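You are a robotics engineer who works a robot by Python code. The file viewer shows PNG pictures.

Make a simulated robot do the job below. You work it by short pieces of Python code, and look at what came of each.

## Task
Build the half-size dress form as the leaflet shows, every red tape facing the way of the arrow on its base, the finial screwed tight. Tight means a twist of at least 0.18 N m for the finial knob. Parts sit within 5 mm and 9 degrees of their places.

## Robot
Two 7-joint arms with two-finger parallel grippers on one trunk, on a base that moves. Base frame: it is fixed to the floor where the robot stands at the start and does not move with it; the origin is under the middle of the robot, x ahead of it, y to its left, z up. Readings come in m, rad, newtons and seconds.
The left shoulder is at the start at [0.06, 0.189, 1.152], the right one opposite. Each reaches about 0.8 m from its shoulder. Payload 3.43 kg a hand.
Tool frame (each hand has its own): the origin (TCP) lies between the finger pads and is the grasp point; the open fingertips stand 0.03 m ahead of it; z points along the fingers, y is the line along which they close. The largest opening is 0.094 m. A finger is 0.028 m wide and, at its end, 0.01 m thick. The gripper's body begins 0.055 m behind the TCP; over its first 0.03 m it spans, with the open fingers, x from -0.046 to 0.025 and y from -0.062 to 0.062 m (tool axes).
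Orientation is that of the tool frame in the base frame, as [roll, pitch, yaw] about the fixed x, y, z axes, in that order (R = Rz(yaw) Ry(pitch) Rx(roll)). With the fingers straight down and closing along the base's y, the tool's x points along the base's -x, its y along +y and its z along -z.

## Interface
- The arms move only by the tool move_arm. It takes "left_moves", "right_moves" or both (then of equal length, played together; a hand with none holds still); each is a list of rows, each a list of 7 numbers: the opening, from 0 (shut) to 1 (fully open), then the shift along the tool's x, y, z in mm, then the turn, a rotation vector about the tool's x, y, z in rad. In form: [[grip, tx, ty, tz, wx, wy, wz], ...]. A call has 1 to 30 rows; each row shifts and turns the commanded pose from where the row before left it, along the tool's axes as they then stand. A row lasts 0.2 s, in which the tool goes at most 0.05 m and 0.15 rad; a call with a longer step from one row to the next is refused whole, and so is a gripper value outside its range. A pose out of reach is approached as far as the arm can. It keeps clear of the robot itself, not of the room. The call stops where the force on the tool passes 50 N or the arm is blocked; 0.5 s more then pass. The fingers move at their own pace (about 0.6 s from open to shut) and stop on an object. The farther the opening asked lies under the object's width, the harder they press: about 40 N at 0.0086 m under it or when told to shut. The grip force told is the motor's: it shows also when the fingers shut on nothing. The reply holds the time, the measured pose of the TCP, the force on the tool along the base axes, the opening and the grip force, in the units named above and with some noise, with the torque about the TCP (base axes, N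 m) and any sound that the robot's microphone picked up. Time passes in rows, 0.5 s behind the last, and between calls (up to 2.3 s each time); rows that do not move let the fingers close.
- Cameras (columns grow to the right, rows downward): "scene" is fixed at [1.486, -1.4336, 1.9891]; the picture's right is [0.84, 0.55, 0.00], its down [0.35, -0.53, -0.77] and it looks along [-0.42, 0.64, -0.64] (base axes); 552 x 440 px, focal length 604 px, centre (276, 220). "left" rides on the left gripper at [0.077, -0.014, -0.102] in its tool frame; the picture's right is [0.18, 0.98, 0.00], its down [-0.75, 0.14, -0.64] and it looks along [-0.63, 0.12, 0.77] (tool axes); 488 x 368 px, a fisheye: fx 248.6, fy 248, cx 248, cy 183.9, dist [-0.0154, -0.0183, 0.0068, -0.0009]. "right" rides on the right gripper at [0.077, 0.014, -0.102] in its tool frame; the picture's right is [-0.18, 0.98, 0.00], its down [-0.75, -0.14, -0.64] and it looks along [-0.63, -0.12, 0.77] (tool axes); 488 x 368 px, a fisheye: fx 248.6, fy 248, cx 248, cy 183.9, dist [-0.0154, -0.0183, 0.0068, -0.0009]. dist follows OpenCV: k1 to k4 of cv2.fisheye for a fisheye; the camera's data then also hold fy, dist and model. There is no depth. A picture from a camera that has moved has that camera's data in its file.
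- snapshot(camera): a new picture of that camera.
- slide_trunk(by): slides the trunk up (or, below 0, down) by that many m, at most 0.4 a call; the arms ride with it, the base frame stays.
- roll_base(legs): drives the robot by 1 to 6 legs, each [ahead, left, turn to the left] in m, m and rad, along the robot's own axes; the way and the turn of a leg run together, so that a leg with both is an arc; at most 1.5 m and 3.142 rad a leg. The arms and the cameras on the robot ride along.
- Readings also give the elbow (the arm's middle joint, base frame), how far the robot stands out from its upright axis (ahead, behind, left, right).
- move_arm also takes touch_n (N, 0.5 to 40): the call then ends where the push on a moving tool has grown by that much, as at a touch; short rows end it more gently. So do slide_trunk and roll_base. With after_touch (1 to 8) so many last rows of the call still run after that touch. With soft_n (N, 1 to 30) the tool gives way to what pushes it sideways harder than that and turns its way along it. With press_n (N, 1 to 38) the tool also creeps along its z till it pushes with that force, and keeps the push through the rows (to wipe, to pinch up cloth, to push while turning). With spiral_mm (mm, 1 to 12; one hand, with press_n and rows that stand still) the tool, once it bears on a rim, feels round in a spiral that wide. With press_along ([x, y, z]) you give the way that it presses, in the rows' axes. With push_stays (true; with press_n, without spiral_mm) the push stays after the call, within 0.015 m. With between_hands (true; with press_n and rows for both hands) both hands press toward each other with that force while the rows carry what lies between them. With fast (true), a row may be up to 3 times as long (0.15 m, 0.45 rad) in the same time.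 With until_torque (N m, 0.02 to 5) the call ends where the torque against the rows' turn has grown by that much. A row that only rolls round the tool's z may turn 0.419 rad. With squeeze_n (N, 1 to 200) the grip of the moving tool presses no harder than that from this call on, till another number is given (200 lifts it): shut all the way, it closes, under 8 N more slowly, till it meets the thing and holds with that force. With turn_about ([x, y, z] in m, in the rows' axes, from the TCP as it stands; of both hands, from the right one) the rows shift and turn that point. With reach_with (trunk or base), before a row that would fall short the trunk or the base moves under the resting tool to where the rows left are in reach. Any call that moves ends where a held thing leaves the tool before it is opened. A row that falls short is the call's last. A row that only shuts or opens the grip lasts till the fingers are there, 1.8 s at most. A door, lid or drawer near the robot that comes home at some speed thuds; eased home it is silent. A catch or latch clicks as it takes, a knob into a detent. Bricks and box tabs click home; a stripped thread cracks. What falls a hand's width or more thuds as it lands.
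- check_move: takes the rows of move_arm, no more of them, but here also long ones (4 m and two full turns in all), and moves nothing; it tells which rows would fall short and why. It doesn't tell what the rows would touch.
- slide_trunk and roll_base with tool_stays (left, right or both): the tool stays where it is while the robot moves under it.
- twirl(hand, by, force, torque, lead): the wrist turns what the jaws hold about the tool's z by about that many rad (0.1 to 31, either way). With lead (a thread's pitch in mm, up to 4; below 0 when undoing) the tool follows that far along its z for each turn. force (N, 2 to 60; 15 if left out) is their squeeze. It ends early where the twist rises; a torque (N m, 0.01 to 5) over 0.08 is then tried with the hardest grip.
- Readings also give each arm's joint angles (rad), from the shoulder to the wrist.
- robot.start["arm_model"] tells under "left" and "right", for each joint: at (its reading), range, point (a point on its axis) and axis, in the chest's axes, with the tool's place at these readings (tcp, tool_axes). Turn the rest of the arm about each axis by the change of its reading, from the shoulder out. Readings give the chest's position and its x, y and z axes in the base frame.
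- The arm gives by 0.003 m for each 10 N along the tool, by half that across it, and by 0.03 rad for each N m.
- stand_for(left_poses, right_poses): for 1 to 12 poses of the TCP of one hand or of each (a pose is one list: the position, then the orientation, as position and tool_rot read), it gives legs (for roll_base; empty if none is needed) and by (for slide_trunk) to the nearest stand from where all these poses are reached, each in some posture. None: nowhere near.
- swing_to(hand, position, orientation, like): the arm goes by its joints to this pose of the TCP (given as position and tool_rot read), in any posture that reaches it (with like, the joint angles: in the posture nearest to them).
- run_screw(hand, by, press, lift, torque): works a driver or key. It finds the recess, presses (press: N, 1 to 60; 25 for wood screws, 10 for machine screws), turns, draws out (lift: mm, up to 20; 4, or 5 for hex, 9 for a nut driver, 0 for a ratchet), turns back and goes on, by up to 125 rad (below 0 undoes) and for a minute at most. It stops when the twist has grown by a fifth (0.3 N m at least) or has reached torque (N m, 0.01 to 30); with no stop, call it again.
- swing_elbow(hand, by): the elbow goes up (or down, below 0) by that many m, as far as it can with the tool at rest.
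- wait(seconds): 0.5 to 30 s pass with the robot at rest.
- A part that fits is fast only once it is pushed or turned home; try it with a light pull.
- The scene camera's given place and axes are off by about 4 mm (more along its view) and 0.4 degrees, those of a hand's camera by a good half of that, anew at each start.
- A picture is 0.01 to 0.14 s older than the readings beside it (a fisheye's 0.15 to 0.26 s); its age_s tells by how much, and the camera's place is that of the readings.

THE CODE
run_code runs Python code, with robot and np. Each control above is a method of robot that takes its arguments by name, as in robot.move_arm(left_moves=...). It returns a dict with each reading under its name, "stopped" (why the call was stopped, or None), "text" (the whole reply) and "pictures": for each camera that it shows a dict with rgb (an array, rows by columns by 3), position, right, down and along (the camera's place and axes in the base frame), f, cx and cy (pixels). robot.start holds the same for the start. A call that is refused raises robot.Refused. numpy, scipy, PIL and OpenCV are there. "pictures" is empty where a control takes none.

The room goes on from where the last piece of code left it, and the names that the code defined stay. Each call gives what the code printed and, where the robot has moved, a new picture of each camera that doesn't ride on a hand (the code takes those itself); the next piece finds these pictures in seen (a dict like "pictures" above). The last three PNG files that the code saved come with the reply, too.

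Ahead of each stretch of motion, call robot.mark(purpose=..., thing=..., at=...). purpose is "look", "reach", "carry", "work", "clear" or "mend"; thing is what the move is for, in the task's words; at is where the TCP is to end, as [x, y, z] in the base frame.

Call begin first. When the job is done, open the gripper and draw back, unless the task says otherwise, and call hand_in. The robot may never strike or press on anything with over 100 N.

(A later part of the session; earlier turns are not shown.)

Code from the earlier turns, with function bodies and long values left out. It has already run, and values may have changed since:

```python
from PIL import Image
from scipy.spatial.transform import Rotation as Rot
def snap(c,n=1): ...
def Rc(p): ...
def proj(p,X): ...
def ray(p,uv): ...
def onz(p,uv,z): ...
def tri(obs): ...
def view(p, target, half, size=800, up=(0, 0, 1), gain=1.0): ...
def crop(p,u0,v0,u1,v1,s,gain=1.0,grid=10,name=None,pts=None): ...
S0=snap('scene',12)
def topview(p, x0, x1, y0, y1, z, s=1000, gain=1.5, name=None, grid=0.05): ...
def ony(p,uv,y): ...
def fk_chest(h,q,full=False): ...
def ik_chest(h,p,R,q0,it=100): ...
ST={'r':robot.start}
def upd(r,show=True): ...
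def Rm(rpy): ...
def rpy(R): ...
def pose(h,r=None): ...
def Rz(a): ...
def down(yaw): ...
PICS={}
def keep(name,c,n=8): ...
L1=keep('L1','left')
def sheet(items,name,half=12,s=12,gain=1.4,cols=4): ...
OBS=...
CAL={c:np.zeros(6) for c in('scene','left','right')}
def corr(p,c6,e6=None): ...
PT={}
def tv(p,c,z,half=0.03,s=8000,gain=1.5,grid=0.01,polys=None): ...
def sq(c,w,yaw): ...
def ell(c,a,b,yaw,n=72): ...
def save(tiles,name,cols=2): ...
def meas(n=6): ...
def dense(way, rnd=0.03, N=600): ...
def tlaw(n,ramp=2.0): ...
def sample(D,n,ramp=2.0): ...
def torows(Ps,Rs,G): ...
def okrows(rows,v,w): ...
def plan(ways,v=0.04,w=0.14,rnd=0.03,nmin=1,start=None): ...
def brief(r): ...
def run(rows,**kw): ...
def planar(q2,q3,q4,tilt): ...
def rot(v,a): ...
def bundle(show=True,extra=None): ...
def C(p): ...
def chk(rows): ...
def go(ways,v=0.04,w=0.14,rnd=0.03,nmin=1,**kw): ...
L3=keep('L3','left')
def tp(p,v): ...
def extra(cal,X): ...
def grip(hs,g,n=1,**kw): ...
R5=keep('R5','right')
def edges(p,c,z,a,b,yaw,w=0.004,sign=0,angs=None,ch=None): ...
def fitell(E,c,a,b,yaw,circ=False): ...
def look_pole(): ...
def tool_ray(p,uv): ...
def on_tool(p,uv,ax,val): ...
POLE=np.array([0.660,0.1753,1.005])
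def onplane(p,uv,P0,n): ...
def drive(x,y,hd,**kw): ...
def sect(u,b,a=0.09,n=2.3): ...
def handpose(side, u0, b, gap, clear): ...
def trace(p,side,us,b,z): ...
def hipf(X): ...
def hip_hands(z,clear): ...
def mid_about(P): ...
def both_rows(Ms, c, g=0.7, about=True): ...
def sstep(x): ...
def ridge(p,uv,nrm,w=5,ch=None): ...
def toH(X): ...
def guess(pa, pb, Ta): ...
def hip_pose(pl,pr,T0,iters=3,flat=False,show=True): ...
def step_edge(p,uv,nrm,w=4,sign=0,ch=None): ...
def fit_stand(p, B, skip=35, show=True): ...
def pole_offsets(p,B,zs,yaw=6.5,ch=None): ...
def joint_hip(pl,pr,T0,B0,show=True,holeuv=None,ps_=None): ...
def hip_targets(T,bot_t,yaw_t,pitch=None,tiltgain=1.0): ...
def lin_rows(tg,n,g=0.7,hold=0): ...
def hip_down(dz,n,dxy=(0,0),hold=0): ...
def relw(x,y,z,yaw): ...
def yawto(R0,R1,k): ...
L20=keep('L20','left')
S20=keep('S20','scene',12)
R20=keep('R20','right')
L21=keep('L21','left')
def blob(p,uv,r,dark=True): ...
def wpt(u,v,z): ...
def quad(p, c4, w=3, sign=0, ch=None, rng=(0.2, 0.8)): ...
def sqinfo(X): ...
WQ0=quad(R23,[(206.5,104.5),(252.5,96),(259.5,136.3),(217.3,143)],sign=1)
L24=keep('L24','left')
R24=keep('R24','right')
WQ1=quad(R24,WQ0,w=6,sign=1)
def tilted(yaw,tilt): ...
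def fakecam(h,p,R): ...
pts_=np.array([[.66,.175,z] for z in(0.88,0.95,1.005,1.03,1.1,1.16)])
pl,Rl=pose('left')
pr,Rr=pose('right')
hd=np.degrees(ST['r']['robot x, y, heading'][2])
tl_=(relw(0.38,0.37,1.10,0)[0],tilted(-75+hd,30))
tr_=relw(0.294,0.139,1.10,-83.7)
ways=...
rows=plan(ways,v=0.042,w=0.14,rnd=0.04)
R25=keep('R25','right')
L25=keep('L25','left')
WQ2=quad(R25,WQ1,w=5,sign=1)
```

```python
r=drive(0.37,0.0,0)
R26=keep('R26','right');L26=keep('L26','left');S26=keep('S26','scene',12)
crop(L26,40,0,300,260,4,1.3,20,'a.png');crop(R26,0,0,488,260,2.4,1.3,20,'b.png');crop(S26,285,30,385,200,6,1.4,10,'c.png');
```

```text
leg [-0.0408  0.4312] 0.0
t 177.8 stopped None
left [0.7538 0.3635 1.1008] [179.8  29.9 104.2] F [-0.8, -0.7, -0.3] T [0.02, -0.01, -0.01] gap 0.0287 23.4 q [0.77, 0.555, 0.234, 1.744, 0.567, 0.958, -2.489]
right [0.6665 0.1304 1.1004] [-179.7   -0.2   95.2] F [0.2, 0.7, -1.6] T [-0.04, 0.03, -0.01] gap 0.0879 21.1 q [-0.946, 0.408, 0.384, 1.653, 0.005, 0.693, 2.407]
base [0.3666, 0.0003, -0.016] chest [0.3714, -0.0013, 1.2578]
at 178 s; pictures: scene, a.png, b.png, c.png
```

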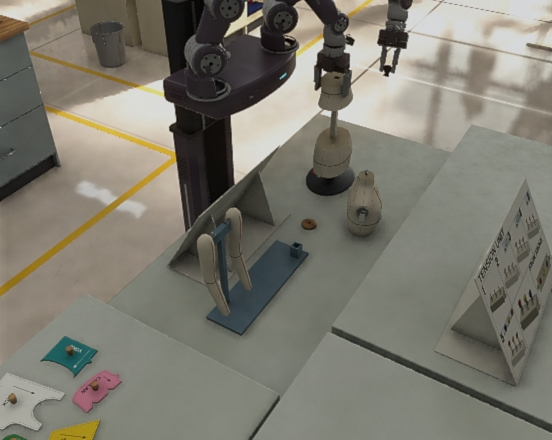

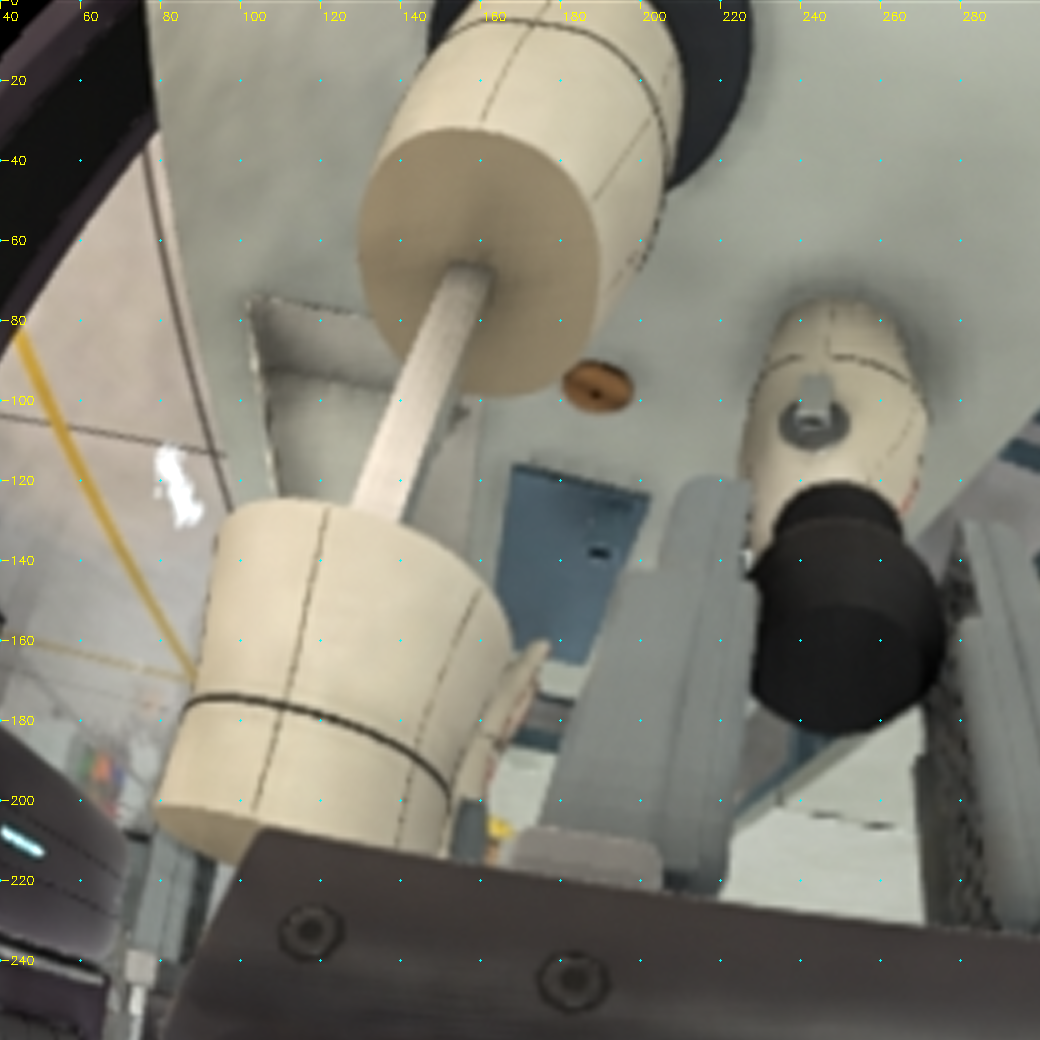

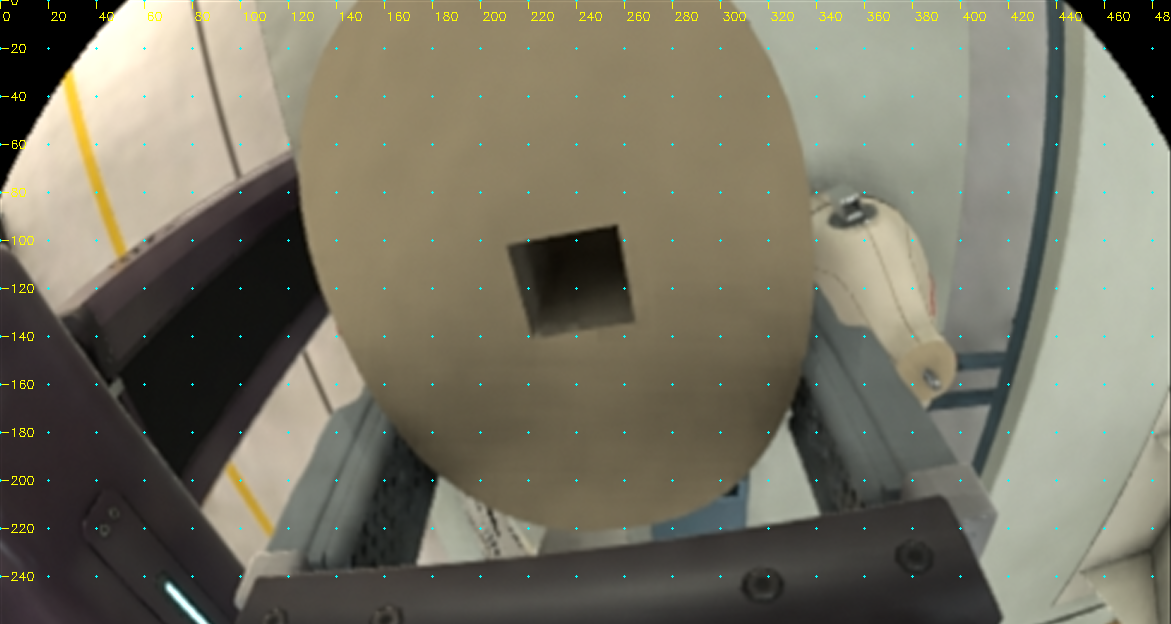

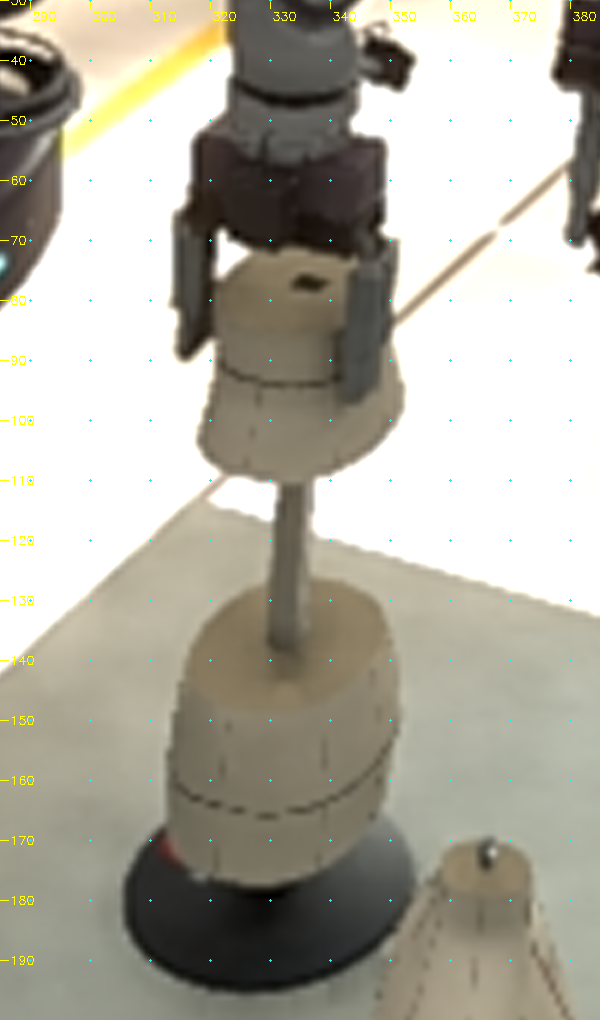

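```python
sheet([(L20,(180,55.5),1.2),(R20,(63,28),1.2),(S20,(334.6,105.3),1.0),(S26,(336.5,77),2)],'a.png',half=14,s=10)
Q=quad(L20,[(173,51),(185.5,47.8),(188.5,60.5),(176,64)],w=2,sign=1);print(Q)
print(sqinfo([onz(C(L20),q,1.005) for q in Q]))
HT=[on_tool(R26,q,2,-0.0078) for q in quad(R26,WQ1,sign=1)];print('hole in tool',sqinfo(HT))
pr,Rr=pose('right');Hw=pr+np.array(HT)@Rr.T;print('hole world',sqinfo(Hw))
print(proj(C(S26),Hw.mean(0)))
print(pole_offsets(L26,POLE,np.arange(0.89,0.98,0.015)))
print(pole_offsets(S26,POLE,np.arange(0.90,0.98,0.015)))
```

```text
[[171.716   51.7961]
 [185.8194  47.3977]
 [188.9299  59.2895]
 [174.4853  63.4414]]
(array([0.66  , 0.1744, 1.005 ]), array([0.0123, 0.0106, 0.0127, 0.0105]), array([8.8, 6.9, 8.2, 4.7]))
hole in tool (array([ 0.0351, -0.0005, -0.0078]), array([0.019, 0.019, 0.019, 0.019]), array([89.7, 89.8, 89.7, 89.8]))
hole world (array([0.6629, 0.1653, 1.1083]), array([0.019, 0.019, 0.019, 0.019]), array([5.4, 5.4, 5.5, 5.4]))
[336.1169  77.6331]
[(np.float64(0.89), np.float64(0.3), np.float64(-3.7)), (np.float64(0.905), np.float64(-0.3), np.float64(-3.6)), (np.float64(0.92), np.float64(-0.2), np.float64(-3.5)), (np.float64(0.935), np.float64(0.1), np.float64(-3.6)), (np.float64(0.9500000000000001), np.float64(-0.3), np.float64(-3.5)), (np.float64(0.9650000000000001), np.float64(0.1), np.float64(-3.4))]
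[(np.float64(0.9), np.float64(-0.7), np.float64(-7.0)), (np.float64(0.915), np.float64(-0.7), np.float64(-7.7)), (np.float64(0.93), np.float64(-0.3), np.float64(-2.8)), (np.float64(0.9450000000000001), np.float64(0.3), np.float64(-6.2)), (np.float64(0.9600000000000001), np.float64(-0.3), np.float64(-1.7)), (np.float64(0.9750000000000001), np.float64(0.0), np.float64(-1.4))]
at 178 s; pictures: a.png
```

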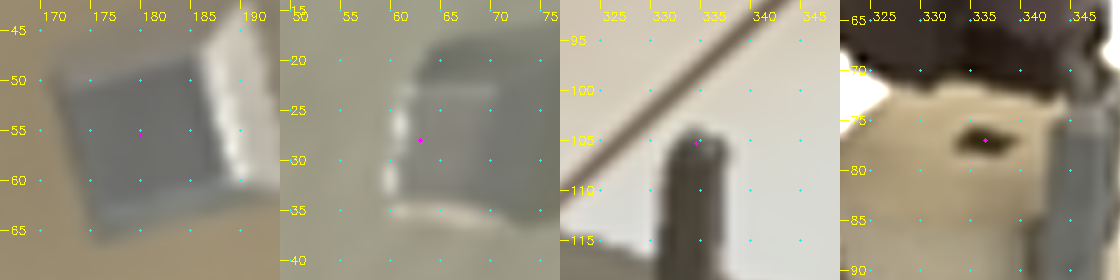

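```python
hT=np.mean(HT,0);Rt=down(-83.7+0.4)
def tcp_for(hole_xy,z,R,v): return np.r_[np.array(hole_xy)-(R@v)[:2],z]
r=go({'right':[(tcp_for(POLE[:2],1.082,Rt,hT),Rt,0)]},v=0.01)
R27=keep('R27','right');L27=keep('L27','left');S27=keep('S27','scene',12)
pr,Rr=pose('right');Hw=pr+np.array(HT)@Rr.T;print('hole world',sqinfo(Hw),'bottom',pr+Rr@(hT+[0,0,0.077]))
print(proj(C(S27),Hw.mean(0)),blob(S27,proj(C(S27),Hw.mean(0)),4))
# side seam of the waist and of the hip, seen by the left camera
def seam_v(p,P0,yaw,uvs):
    return [(Rz(-yaw)@(onplane(p,uv,P0,Rz(yaw)@[0,1,0])-np.r_[P0[:2],0])).round(4) for uv in uvs]
crop(L27,70,0,230,220,5,1.3,10,'a.png',pts=proj(C(L27),[np.r_[POLE[:2]+(Rz(6.5)@[0,y,0])[:2],z] for y,z in((0.0795,0.876),(0.09,0.82),(0.079,1.013),(0.0635,1.063),(0.064,1.09),(0.009,0.9),(0.009,0.95))]));
```

```text
rows 4 every row is in reach
t 178.9 stopped None
left [0.7532 0.366  1.0999] [179.7  30.2 104.1] F [0.0, -0.1, 0.0] T [-0.01, 0.05, 0.0] gap 0.0287 22.7 q [0.771, 0.557, 0.234, 1.742, 0.567, 0.96, -2.491]
right [0.6653 0.1436 1.0831] [180.    0.2  96.6] F [0.2, 0.7, -1.0] T [-0.03, -0.02, -0.01] gap 0.0879 21.6 q [-0.969, 0.463, 0.393, 1.616, -0.003, 0.668, 2.41]
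>> right joints allow a turn about the tool's z of: [0.524, -5.411]
base [0.3667, 0.0001, -0.015] chest [0.3715, -0.0008, 1.2585]
hole world (array([0.6608, 0.1785, 1.0908]), array([0.019, 0.019, 0.019, 0.019]), array([6.9, 6.8, 6.9, 6.8])) bottom [0.6609 0.1782 1.0138]
[337.1805  80.914 ] (337.38, 80.82)
at 179 s; pictures: scene, a.png
```

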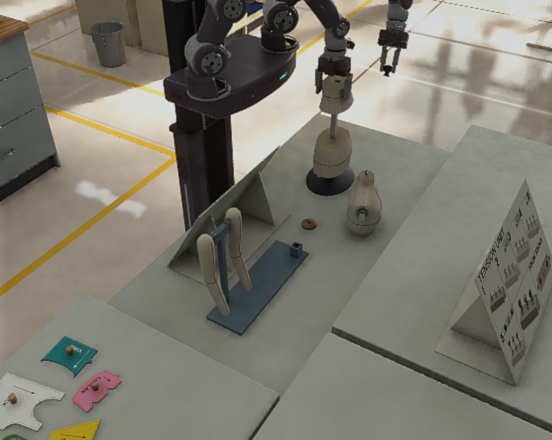

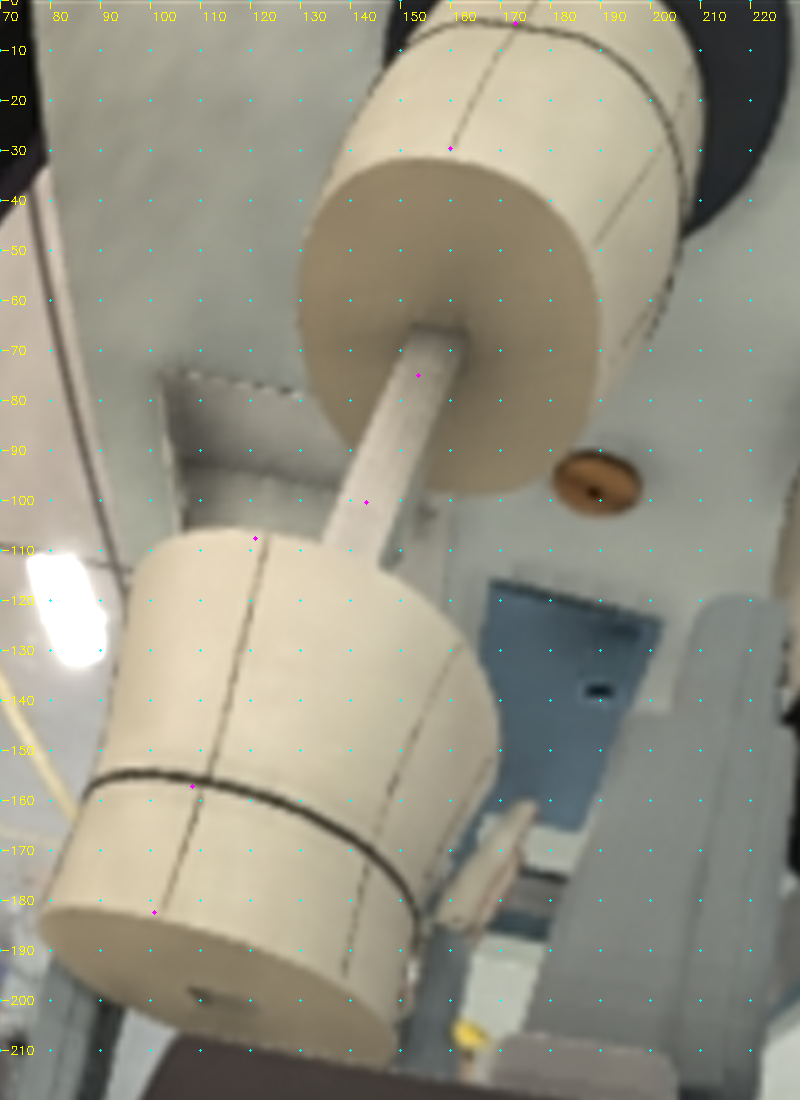

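```python
pr,Rr=pose('right');q=pr+[-0.0011,-0.0036,0];Rq=down(-83.5)
r=go({'right':[(q+[0,0,-0.004],Rq,0),(np.r_[q[:2],0.938],Rq,0)]},v=0.008,rnd=0.002,touch_n=3)
R28=keep('R28','right');L28=keep('L28','left');S28=keep('S28','scene',12)
crop(L28,70,0,230,220,4,1.3,20,'a.png');crop(R28,100,0,400,260,3,1.3,20,'b.png');crop(S28,285,60,385,200,6,1.4,10,'c.png');
```

```text
rows 21 every row is in reach
t 185.1 stopped stopped in row 20 (right hand): the force on the tool changed by as much as was asked; the commanded pose now lies on the row's line, as far along as the tool got
left [0.7533 0.3665 1.0997] [179.7  30.2 104.1] F [-0.7, -1.0, -0.3] T [0.03, -0.02, 0.0] gap 0.0287 22.7 q [0.771, 0.557, 0.234, 1.742, 0.567, 0.96, -2.491]
right [0.6642 0.1389 0.9502] [-180.     0.1   96.6] F [-0.2, 0.0, -0.9] T [-0.01, 0.04, 0.0] gap 0.0878 21.3 q [-0.965, 0.745, 0.508, 1.492, -0.002, 0.396, 2.405]
>> right joints allow a turn about the tool's z of: [0.524, -5.411]
>> stopped in row 20 (right hand): the force on the tool changed by as much as was asked; the commanded pose now lies on the row's line, as far along as the tool got
base [0.3667, 0.0001, -0.015] chest [0.3717, -0.0003, 1.2584]
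at 185 s; pictures: scene, a.png, b.png, c.png
```

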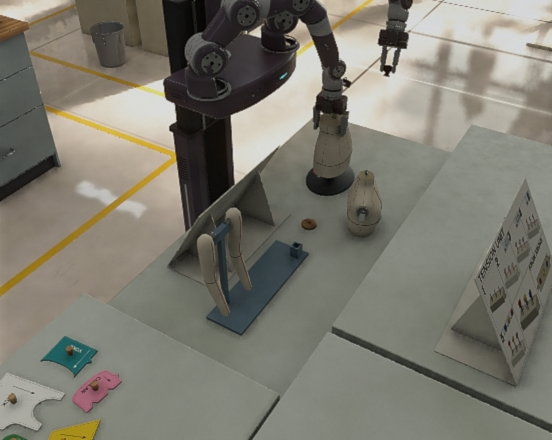

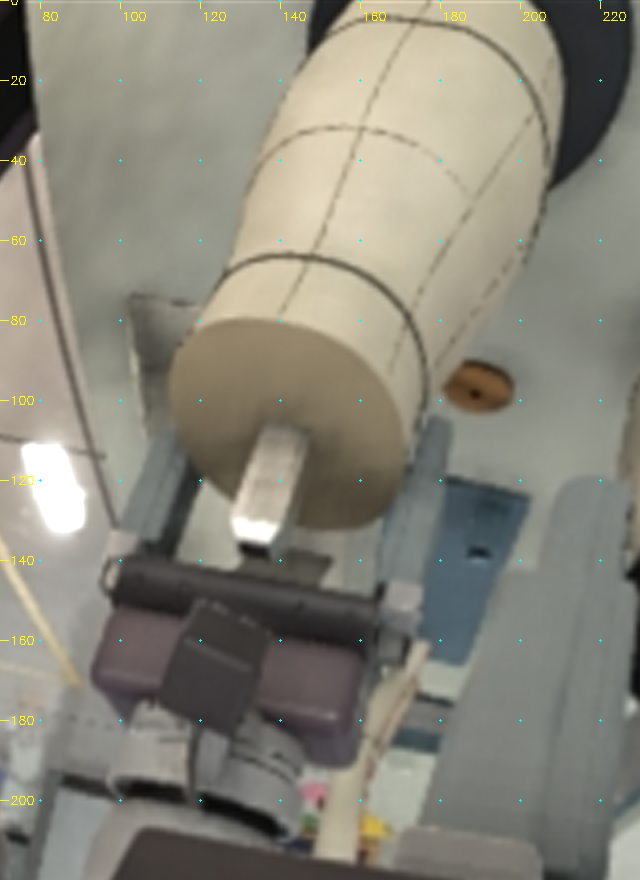

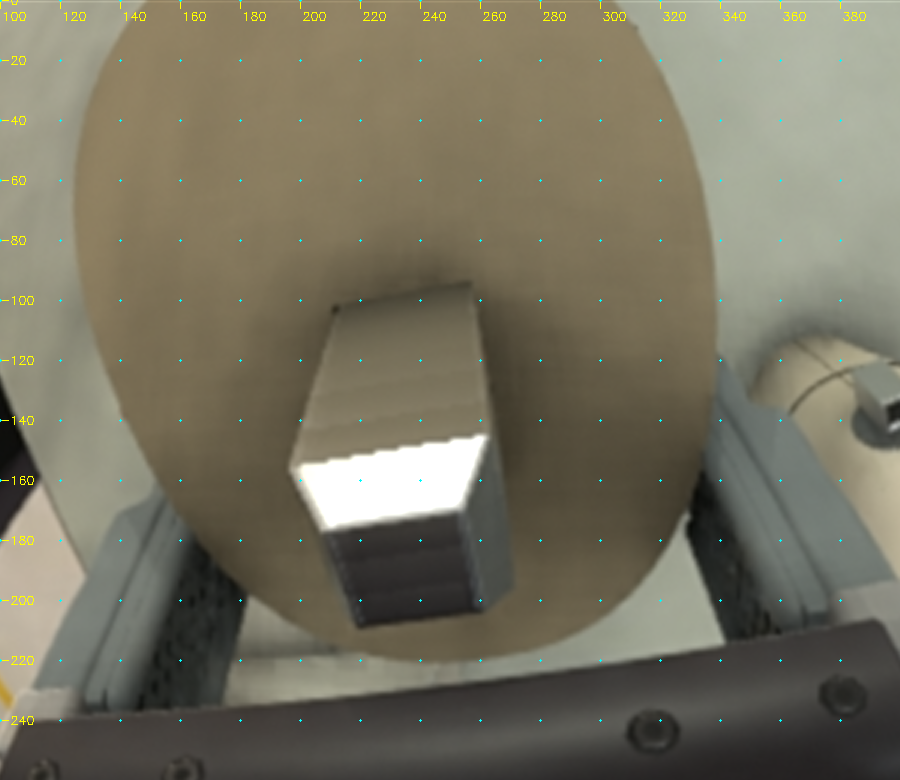

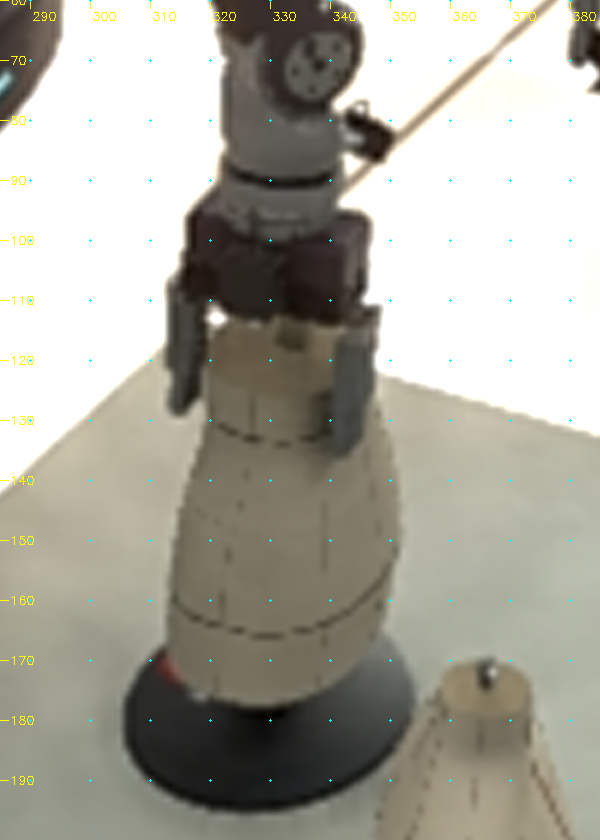

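```python
robot.mark(purpose='clear',thing='waist block',at=[0.68,0.12,1.06])
r=grip('right',1.0)
R29=keep('R29','right')
sheet([(L1,(277,158)),(L3,(398,202)),(L21,(459,142)),(R26,(387,154)),(L20,(124,186)),(R5,(458,172)),(L1,(218,143)),(L1,(328,123)),(L21,(402,128)),(R26,(354,86)),(L26,(243,103)),(S0,(362,213))],'a.png',half=22,s=7,gain=1.3)
```

```text
t 185.7 stopped None
left [0.7532 0.3663 1.0998] [179.7  30.2 104.1] F [-0.5, 0.9, -0.1] T [0.01, 0.03, 0.01] gap 0.0287 23.3 q [0.771, 0.557, 0.234, 1.742, 0.567, 0.96, -2.491]
right [0.6641 0.1392 0.9504] [179.7  -0.1  96.7] F [-0.5, 0.2, -0.1] T [0.02, 0.01, -0.06] gap 0.0939 0.0 q [-0.967, 0.742, 0.511, 1.496, -0.01, 0.387, 2.416]
>> right joints allow a turn about the tool's z of: [0.524, -5.411]
base [0.3667, 0.0001, -0.015] chest [0.3716, -0.0005, 1.2585]
at 186 s; pictures: scene, a.png
```

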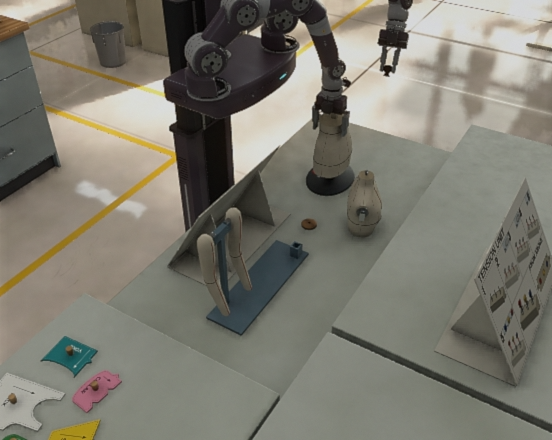

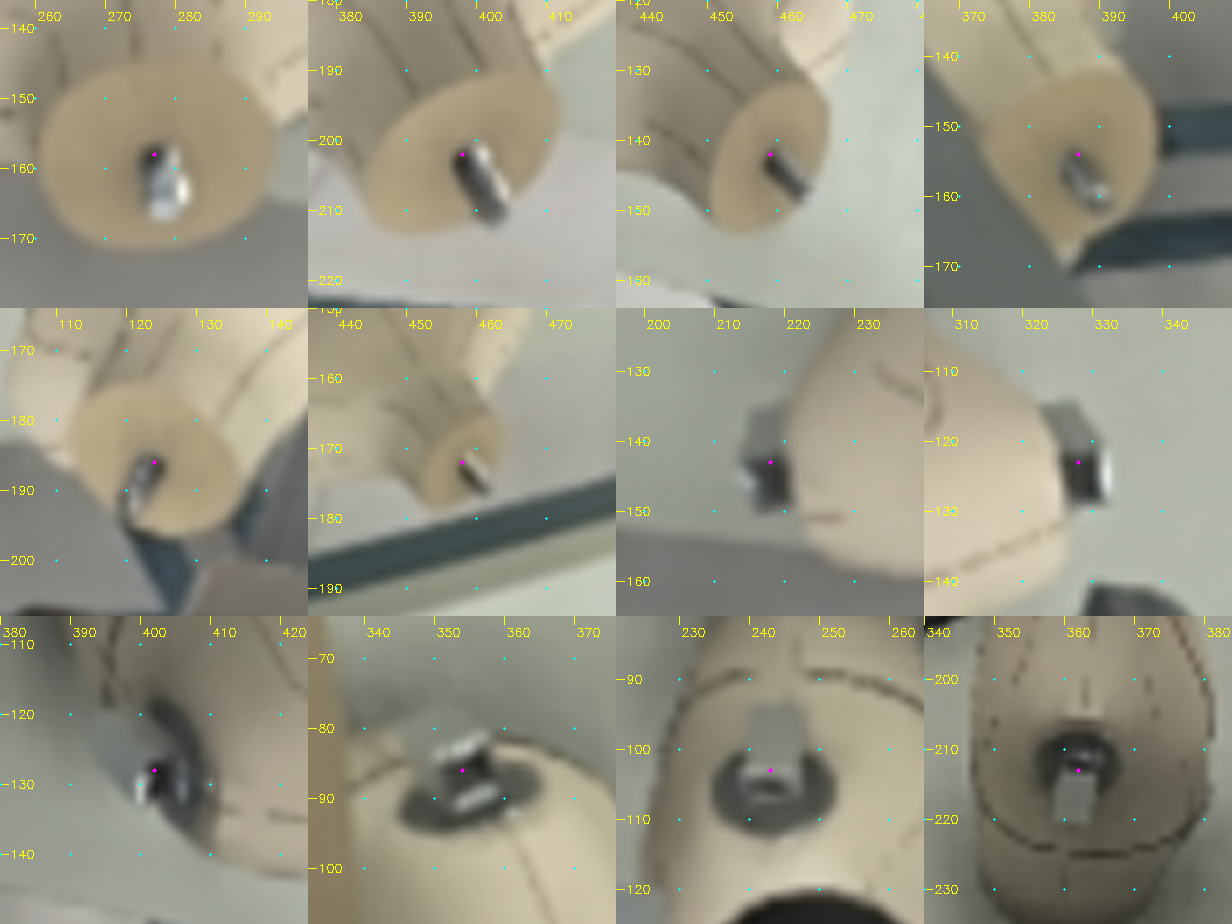

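```python
OBS['neck']={'L1':(277.2,158.4,.5),'L3':(397.8,201.8,.5),'L21':(458.8,142.6,.5),'L20':(123.7,185.8,.5),'S0':(365.6,174.7,.5),'R5':(458,172,.7)}
OBS['sockA']={'L1':(218.3,146.3,.8),'L21':(402.3,129.7,.8),'S0':(362,212.3,.7)}
OBS['sockB']={'L1':(329,124.8,.8),'R26':(354.8,85.5,1.5),'L26':(243,105.5,1)}
bundle(False,extra=extra)
for k in('neck','stud','sockA','sockB'): print(k,PT[k],{n:(proj(C(PICS[n]),PT[k])-uv[:2]).round(1).tolist() for n,uv in OBS[k].items()})
d=PT['sockB']-PT['sockA'];print(np.linalg.norm(d),np.degrees(np.arctan2(d[1],d[0])),(PT['sockA']+PT['sockB'])/2)
nk=PT['neck']
save([tv(p,nk,nk[2],0.035,6000,1.3,0.01,polys=[ell(nk,.024,.024,0)]) for p in (L1,L3,L20,L21)],'a.png')
Image.fromarray(view(L3,(nk[0],nk[1],0.81),0.15,800,gain=1.3)).save('b.png')
Q=quad(R29,[(208.5,177),(254,169.5),(261,204),(219,209.5)],w=3);print(Q)
for z in(1.003,1.005,1.007): print(sqinfo([onz(C(R29),q,z) for q in Q]))
crop(R29,180,80,300,220,6,1.3,10,'c.png',pts=Q);
```

```text
neck [0.8727 0.0015 0.905 ] {'L1': [0.2, -0.0], 'L3': [-0.1, 0.2], 'L21': [-0.1, -0.2], 'L20': [-0.1, -0.1], 'S0': [0.0, -0.1], 'R5': [-0.4, 0.4]}
stud [0.8729 0.0007 0.9233] {'S0': [0.1, -0.3], 'L1': [0.1, -0.4], 'R1': [-0.4, 0.4], 'L3': [-0.2, 0.3]}
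sockA [ 0.913  -0.0873  0.8323] {'L1': [0.0, 0.1], 'L21': [-0.0, -0.2], 'S0': [0.1, -0.1]}
sockB [0.8322 0.0907 0.8335] {'L1': [-0.0, 0.0], 'R26': [0.1, -0.2], 'L26': [-0.1, -0.0]}
0.195418733732742 114.40510950540482 [0.8726 0.0017 0.8329]
[[206.0899 176.7369]
 [252.0631 168.8619]
 [259.1678 203.4096]
 [217.7831 209.0722]]
(array([0.6594, 0.175 , 1.003 ]), array([0.0119, 0.0121, 0.0119, 0.012 ]), array([7.7, 6.1, 6.9, 6. ]))
(array([0.6596, 0.1768, 1.005 ]), array([0.0114, 0.0116, 0.0114, 0.0115]), array([7.7, 6.1, 6.9, 6. ]))
(array([0.6599, 0.1785, 1.007 ]), array([0.0109, 0.0111, 0.0109, 0.011 ]), array([7.7, 6.1, 6.9, 6. ]))
at 186 s; pictures: a.png, b.png, c.png
```

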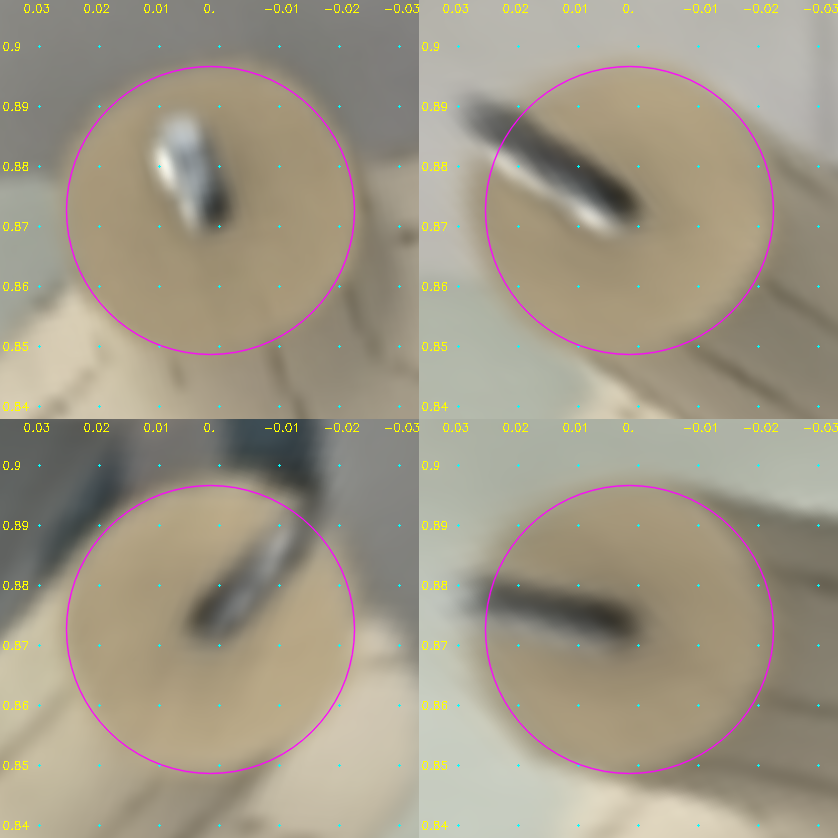

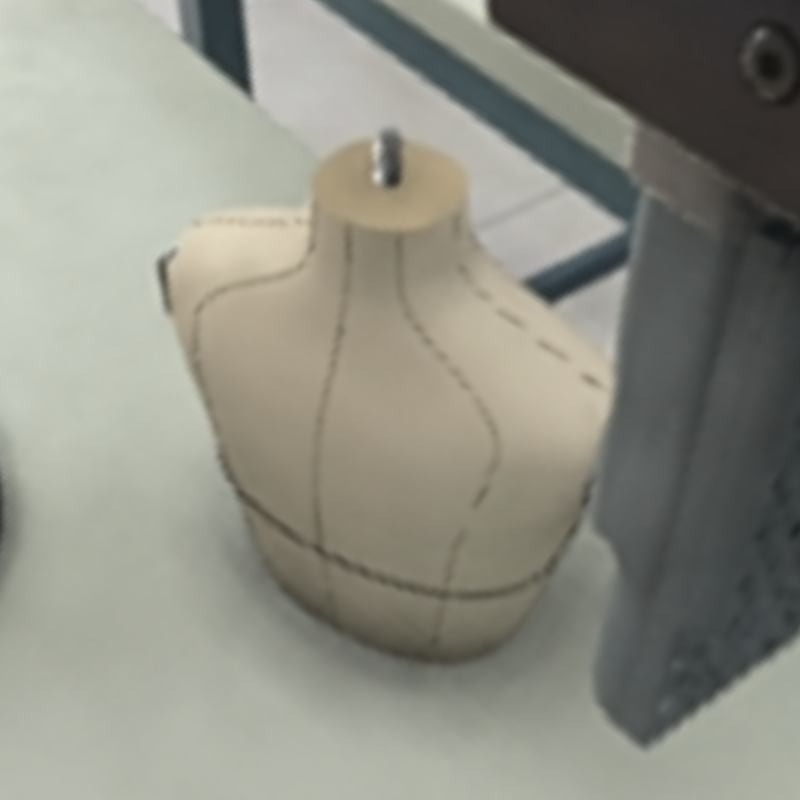

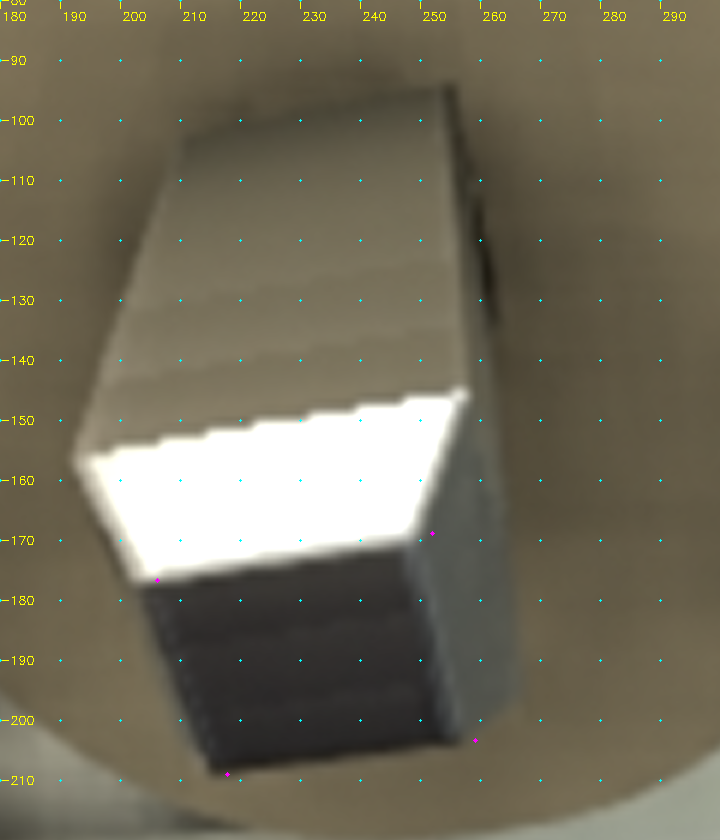

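```python
brief(upd(robot.slide_trunk(by=0.09,tool_stays='left'),False))
R30=keep('R30','right')
robot.mark(purpose='reach',thing='chest',at=[0.8727,0.0015,0.913])
pr,Rr=pose('right');Rg=down(-65.6)
r=go({'right':[(pr+[0.02,-0.03,0.025],Rr,1.0),(np.r_[nk[:2]+[-0.03,0.02],1.03],Rg,0.8),(np.r_[nk[:2],0.965],Rg,0.8)]},v=0.04,rnd=0.03)
R31=keep('R31','right')
crop(R31,110,0,390,260,3.5,1.3,20,'a.png');crop(R30,110,0,390,260,3.5,1.3,20,'b.png');
```

```text
t 187.8 stopped None
left [0.7528 0.3657 1.0994] [179.7  30.2 104.1] F [-0.1, 0.5, -0.1] T [-0.01, -0.02, -0.01] gap 0.0287 23.1 q [0.771, 0.757, 0.281, 1.691, 0.661, 0.798, -2.639]
right [0.6626 0.1401 1.0393] [179.7  -0.1  96.7] F [-0.3, 0.2, 0.6] T [0.0, 0.0, -0.01] gap 0.0939 0.1 q [-0.967, 0.744, 0.494, 1.515, -0.01, 0.382, 2.416]
base [0.3667, 0.0001, -0.015] chest [0.3709, 0.0008, 1.3471]
rows 10 every row is in reach
t 190.3 stopped None
left [0.7528 0.3663 1.1   ] [179.7  30.2 104.1] F [-0.6, -0.1, 0.2] T [0.03, 0.02, -0.01] gap 0.0287 23.1 q [0.775, 0.757, 0.281, 1.691, 0.66, 0.799, -2.641]
right [0.8729 0.001  0.9647] [-179.5   -0.3  114.2] F [0.2, 0.2, 0.2] T [-0.04, 0.0, -0.02] gap 0.0752 0.1 q [-0.421, 1.197, 0.325, 1.038, 0.005, 0.588, 1.55]
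>> right joints allow a turn about the tool's z of: [1.396, -4.538]
base [0.3667, 0.0001, -0.015] chest [0.3713, -0.0007, 1.3467]
at 190 s; pictures: scene, a.png, b.png
```

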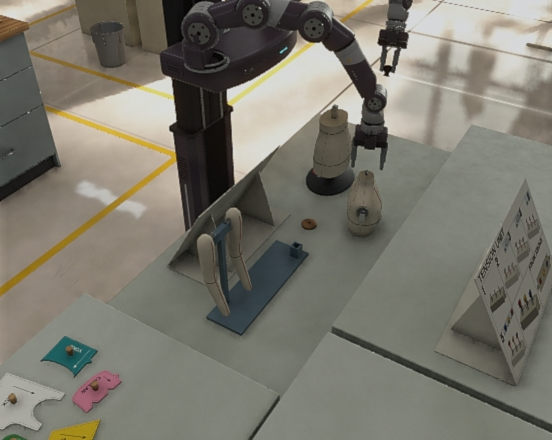

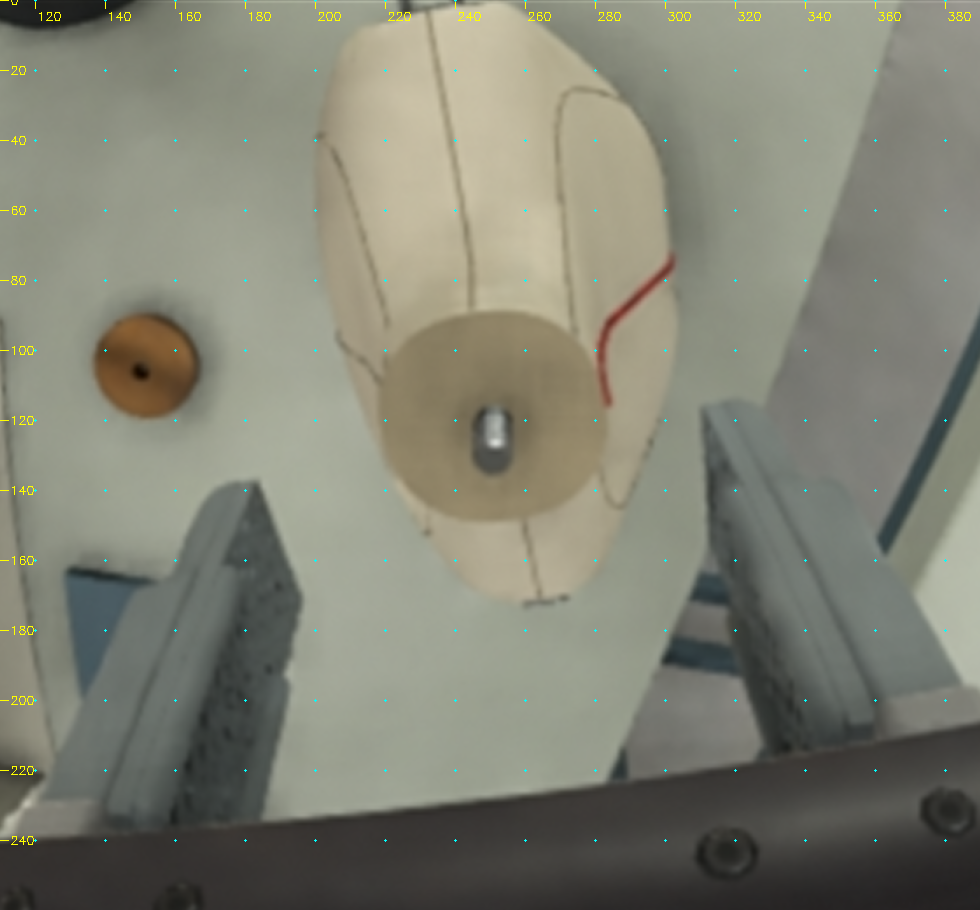

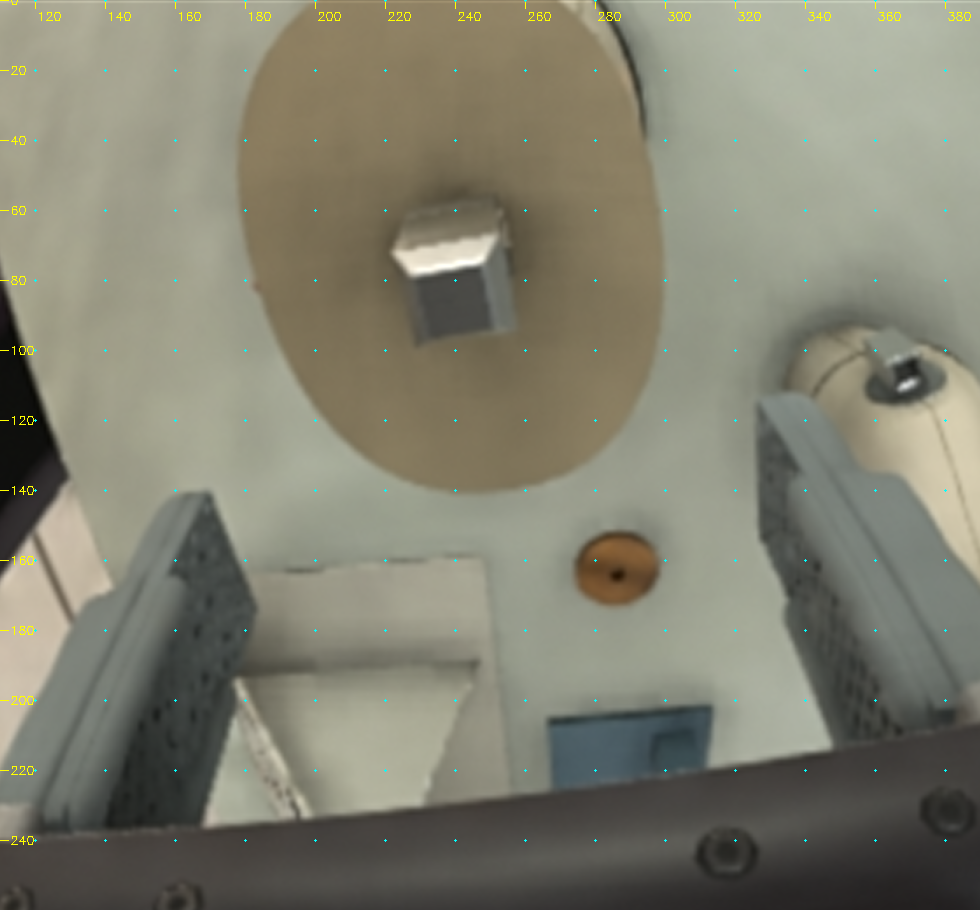

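```python
E=edges(R31,nk,nk[2],.025,.025,0,0.004,0,ch=(0,0,1));fe=fitell(E,nk,.025,.025,0,True);print(fe)
OBS['neck']['R31']=tuple(proj(C(R31),np.r_[fe[0][:2],nk[2]]));OBS['stud']['R31']=(250.5,130.3,0.6)
OBS['cap']['R31']=blob(R31,(150.2,106),5);OBS['cap']['R30']=blob(R30,(286.3,164),4)
Q30=quad(R30,[(226.5,79),(247,75.3),(250,95),(230.5,98.5)],w=2,sign=1)
Q29=quad(R29,[(202.5,177),(248,170),(255,204),(215,209)],w=2,sign=1)
OBS['pole2']={'R30':tuple(Q30.mean(0)),'R29':tuple(proj(C(R29),np.mean([onz(C(R29),q,1.003) for q in Q29],0)))}
bundle(False,extra=extra);nk=PT['neck'];print(nk,PT['stud'],PT['cap'],PT['pole2'],CAL)
for p,Q in((R30,Q30),(R29,Q29)): print(sqinfo([onz(C(p),q,PT['pole2'][2]) for q in Q]))
for uv,z in(((232.3,4),0.858),((264,171),0.858),((244.5,80),0.885),((259.5,150),0.875)):
    X=onz(C(R31),uv,z);print(X,np.degrees(np.arctan2(*(X-nk)[[1,0]])),np.hypot(*(X-nk)[:2]))
print(fitell(edges(R31,nk,nk[2],.025,.025,0,0.004,0,ch=(0,0,1)),nk,.025,.025,0,True))
```

```text
(array([ 0.8718,  0.0023,  0.0246,  0.025 , -1.4357]), np.float64(0.29599309163072574), 72)
[0.8724 0.0014 0.9047] [0.8723 0.0015 0.922 ] [ 0.7297 -0.0931  0.713 ] [0.6585 0.1729 1.0019] {'scene': array([ 0.0013,  0.0005, -0.0051,  0.0045, -0.0022,  0.0017]), 'left': array([-0.001 , -0.0006,  0.0003,  0.0017, -0.0026, -0.0005]), 'right': array([-0.0018,  0.0005, -0.0001, -0.0005,  0.0008,  0.0002])}
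(array([0.6584, 0.1729, 1.0019]), array([0.0102, 0.0118, 0.0135, 0.0123]), array([ 6.6,  5.6,  6.4, 80.1]))
(array([0.6585, 0.1729, 1.0019]), array([0.0122, 0.0123, 0.0121, 0.0124]), array([6.3, 5.9, 6.5, 6.6]))
[0.8379 0.081  0.858 ] 113.4195829564185 0.08677734707344134
[ 0.9053 -0.0739  0.858 ] -66.36979807015217 0.08214872132517398
[0.8617 0.0246 0.885 ] 114.64525727041223 0.025607111298399574
[ 0.8906 -0.0395  0.875 ] -65.99267757846977 0.04477106458962022
(array([ 0.8725,  0.0014,  0.0247,  0.025 , -0.3886]), np.float64(0.28807389213032053), 72)
at 190 s; pictures: none, as the robot has not moved
```

```python
CY=114.0;Rg=down(CY-180)
r=go({'right':[(np.array([0.8725,0.0014,0.913]),Rg,0.8)]},v=0.025)
R32=keep('R32','right')
r=grip('right',0.0,1,squeeze_n=30)
R33=keep('R33','right')
save([crop(R32,150,0,350,250,3,1.3,20),crop(R33,150,0,350,250,3,1.3,20)],'a.png')
```

```text
rows 4 every row is in reach
t 191.5 stopped None
left [0.7529 0.3663 1.1   ] [179.7  30.2 104.1] F [-0.4, -0.3, 0.4] T [0.02, -0.01, 0.02] gap 0.0287 22.9 q [0.775, 0.757, 0.281, 1.691, 0.66, 0.799, -2.639]
right [0.8725 0.0004 0.9121] [179.7   0.2 114.1] F [-0.1, 0.0, 0.0] T [0.03, 0.0, 0.0] gap 0.0752 0.2 q [-0.422, 1.365, 0.302, 0.915, -0.007, 0.553, 1.564]
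>> right joints allow a turn about the tool's z of: [1.396, -4.538]
base [0.3667, 0.0001, -0.015] chest [0.3713, -0.0006, 1.3467]
t 192.6 stopped None
left [0.753  0.3662 1.1   ] [179.7  30.2 104.1] F [0.1, -0.1, -0.6] T [-0.01, 0.02, 0.0] gap 0.0287 22.8 q [0.775, 0.757, 0.281, 1.691, 0.66, 0.799, -2.639]
right [0.873  0.0005 0.9122] [179.7   0.2 114.1] F [-0.3, -0.6, 1.2] T [-0.02, 0.02, 0.03] gap 0.0504 27.1 q [-0.424, 1.367, 0.3, 0.913, -0.009, 0.557, 1.566]
>> right joints allow a turn about the tool's z of: [1.396, -4.538]
base [0.3667, 0.0001, -0.016] chest [0.3713, -0.0008, 1.3466]
at 193 s; pictures: scene, a.png
```

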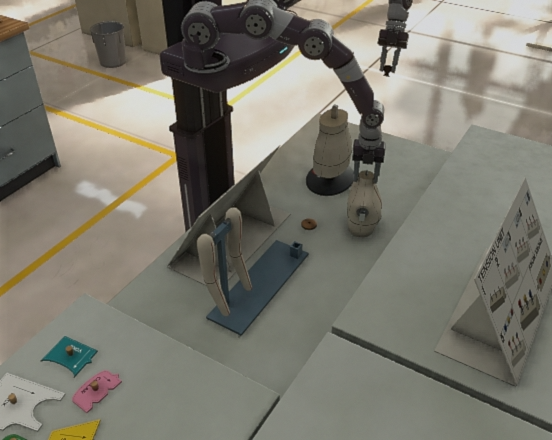

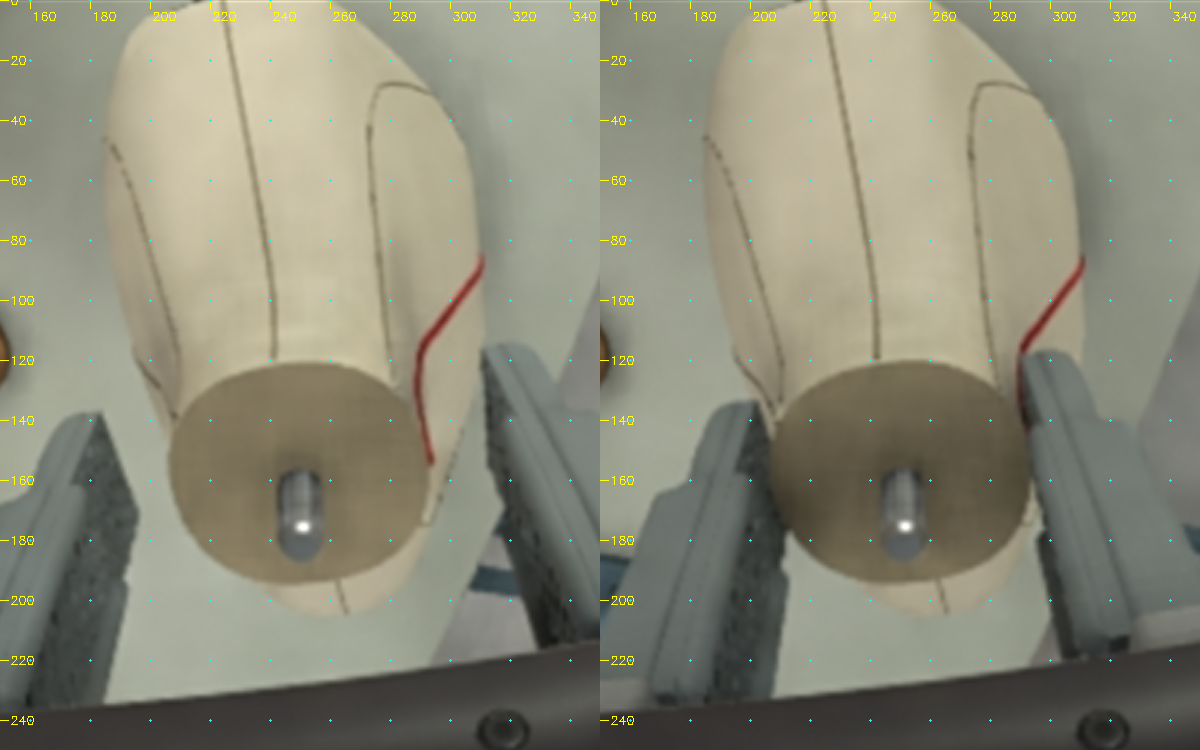

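```python
fe=fitell(edges(R33,nk,nk[2],.0247,.0247,0,0.003,0,ch=(0,0,1),angs=list(range(70,160,6))+list(range(250,340,6))),nk,.025,.025,0,True);print(fe)
pr,Rr=pose('right');cb=Rr.T@(np.r_[fe[0][:2],0.7035]-pr);RcT=Rr.T@Rz(CY);print(cb)
POLE=np.array([0.659,0.174,1.004])
Rt=Rz(6.5-90)@RcT.T;print(np.degrees(rpy(Rt)))
pt_=np.r_[POLE[:2],1.016]-Rt@cb;print(pt_)
robot.mark(purpose='carry',thing='chest',at=[0.659,0.174,1.167])
ways={'right':[(pr+[0,0,0.06],Rr,0),(np.array([0.85,0.02,1.12]),down(-66+45),0),(np.array([0.76,0.10,1.232]),down(-66+115),0),(pt_+[0,0,0.006],Rt,0)]}
r=go(ways,v=0.035,w=0.14,rnd=0.04)
R34=keep('R34','right');L34=keep('L34','left');S34=keep('S34','scene',12)
crop(L34,50,0,250,240,4,1.3,20,'a.png');save([crop(R33,150,0,350,250,3,1.3,20),crop(R34,150,0,350,250,3,1.3,20)],'b.png');crop(S34,285,10,385,200,5.5,1.4,10,'c.png');
```

```text
(array([0.8722, 0.0021, 0.0245, 0.025 , 0.5435]), np.float64(0.15748051482256523), 30)
[ 0.0026 -0.001   0.2087]
[179.7369   0.2292 -83.3668]
[0.6587 0.1758 1.2247]
rows 24 every row is in reach
t 197.8 stopped None
left [0.753  0.3663 1.0999] [179.7  30.2 104.1] F [0.0, -0.9, -0.7] T [-0.05, -0.02, -0.04] gap 0.0287 22.5 q [0.771, 0.757, 0.279, 1.689, 0.66, 0.799, -2.635]
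right [0.6593 0.1762 1.2317] [179.7   0.2 -83.5] F [-0.7, 1.1, -2.5] T [0.0, 0.01, 0.0] gap 0.0504 27.6 q [-1.019, 0.438, 0.312, 1.51, 0.007, 0.881, -0.684]
>> right joints allow a turn about the tool's z of: [3.665, -2.269]
base [0.3667, 0.0001, -0.015] chest [0.3724, 0.0007, 1.3461]
at 198 s; pictures: scene, a.png, b.png, c.png
```

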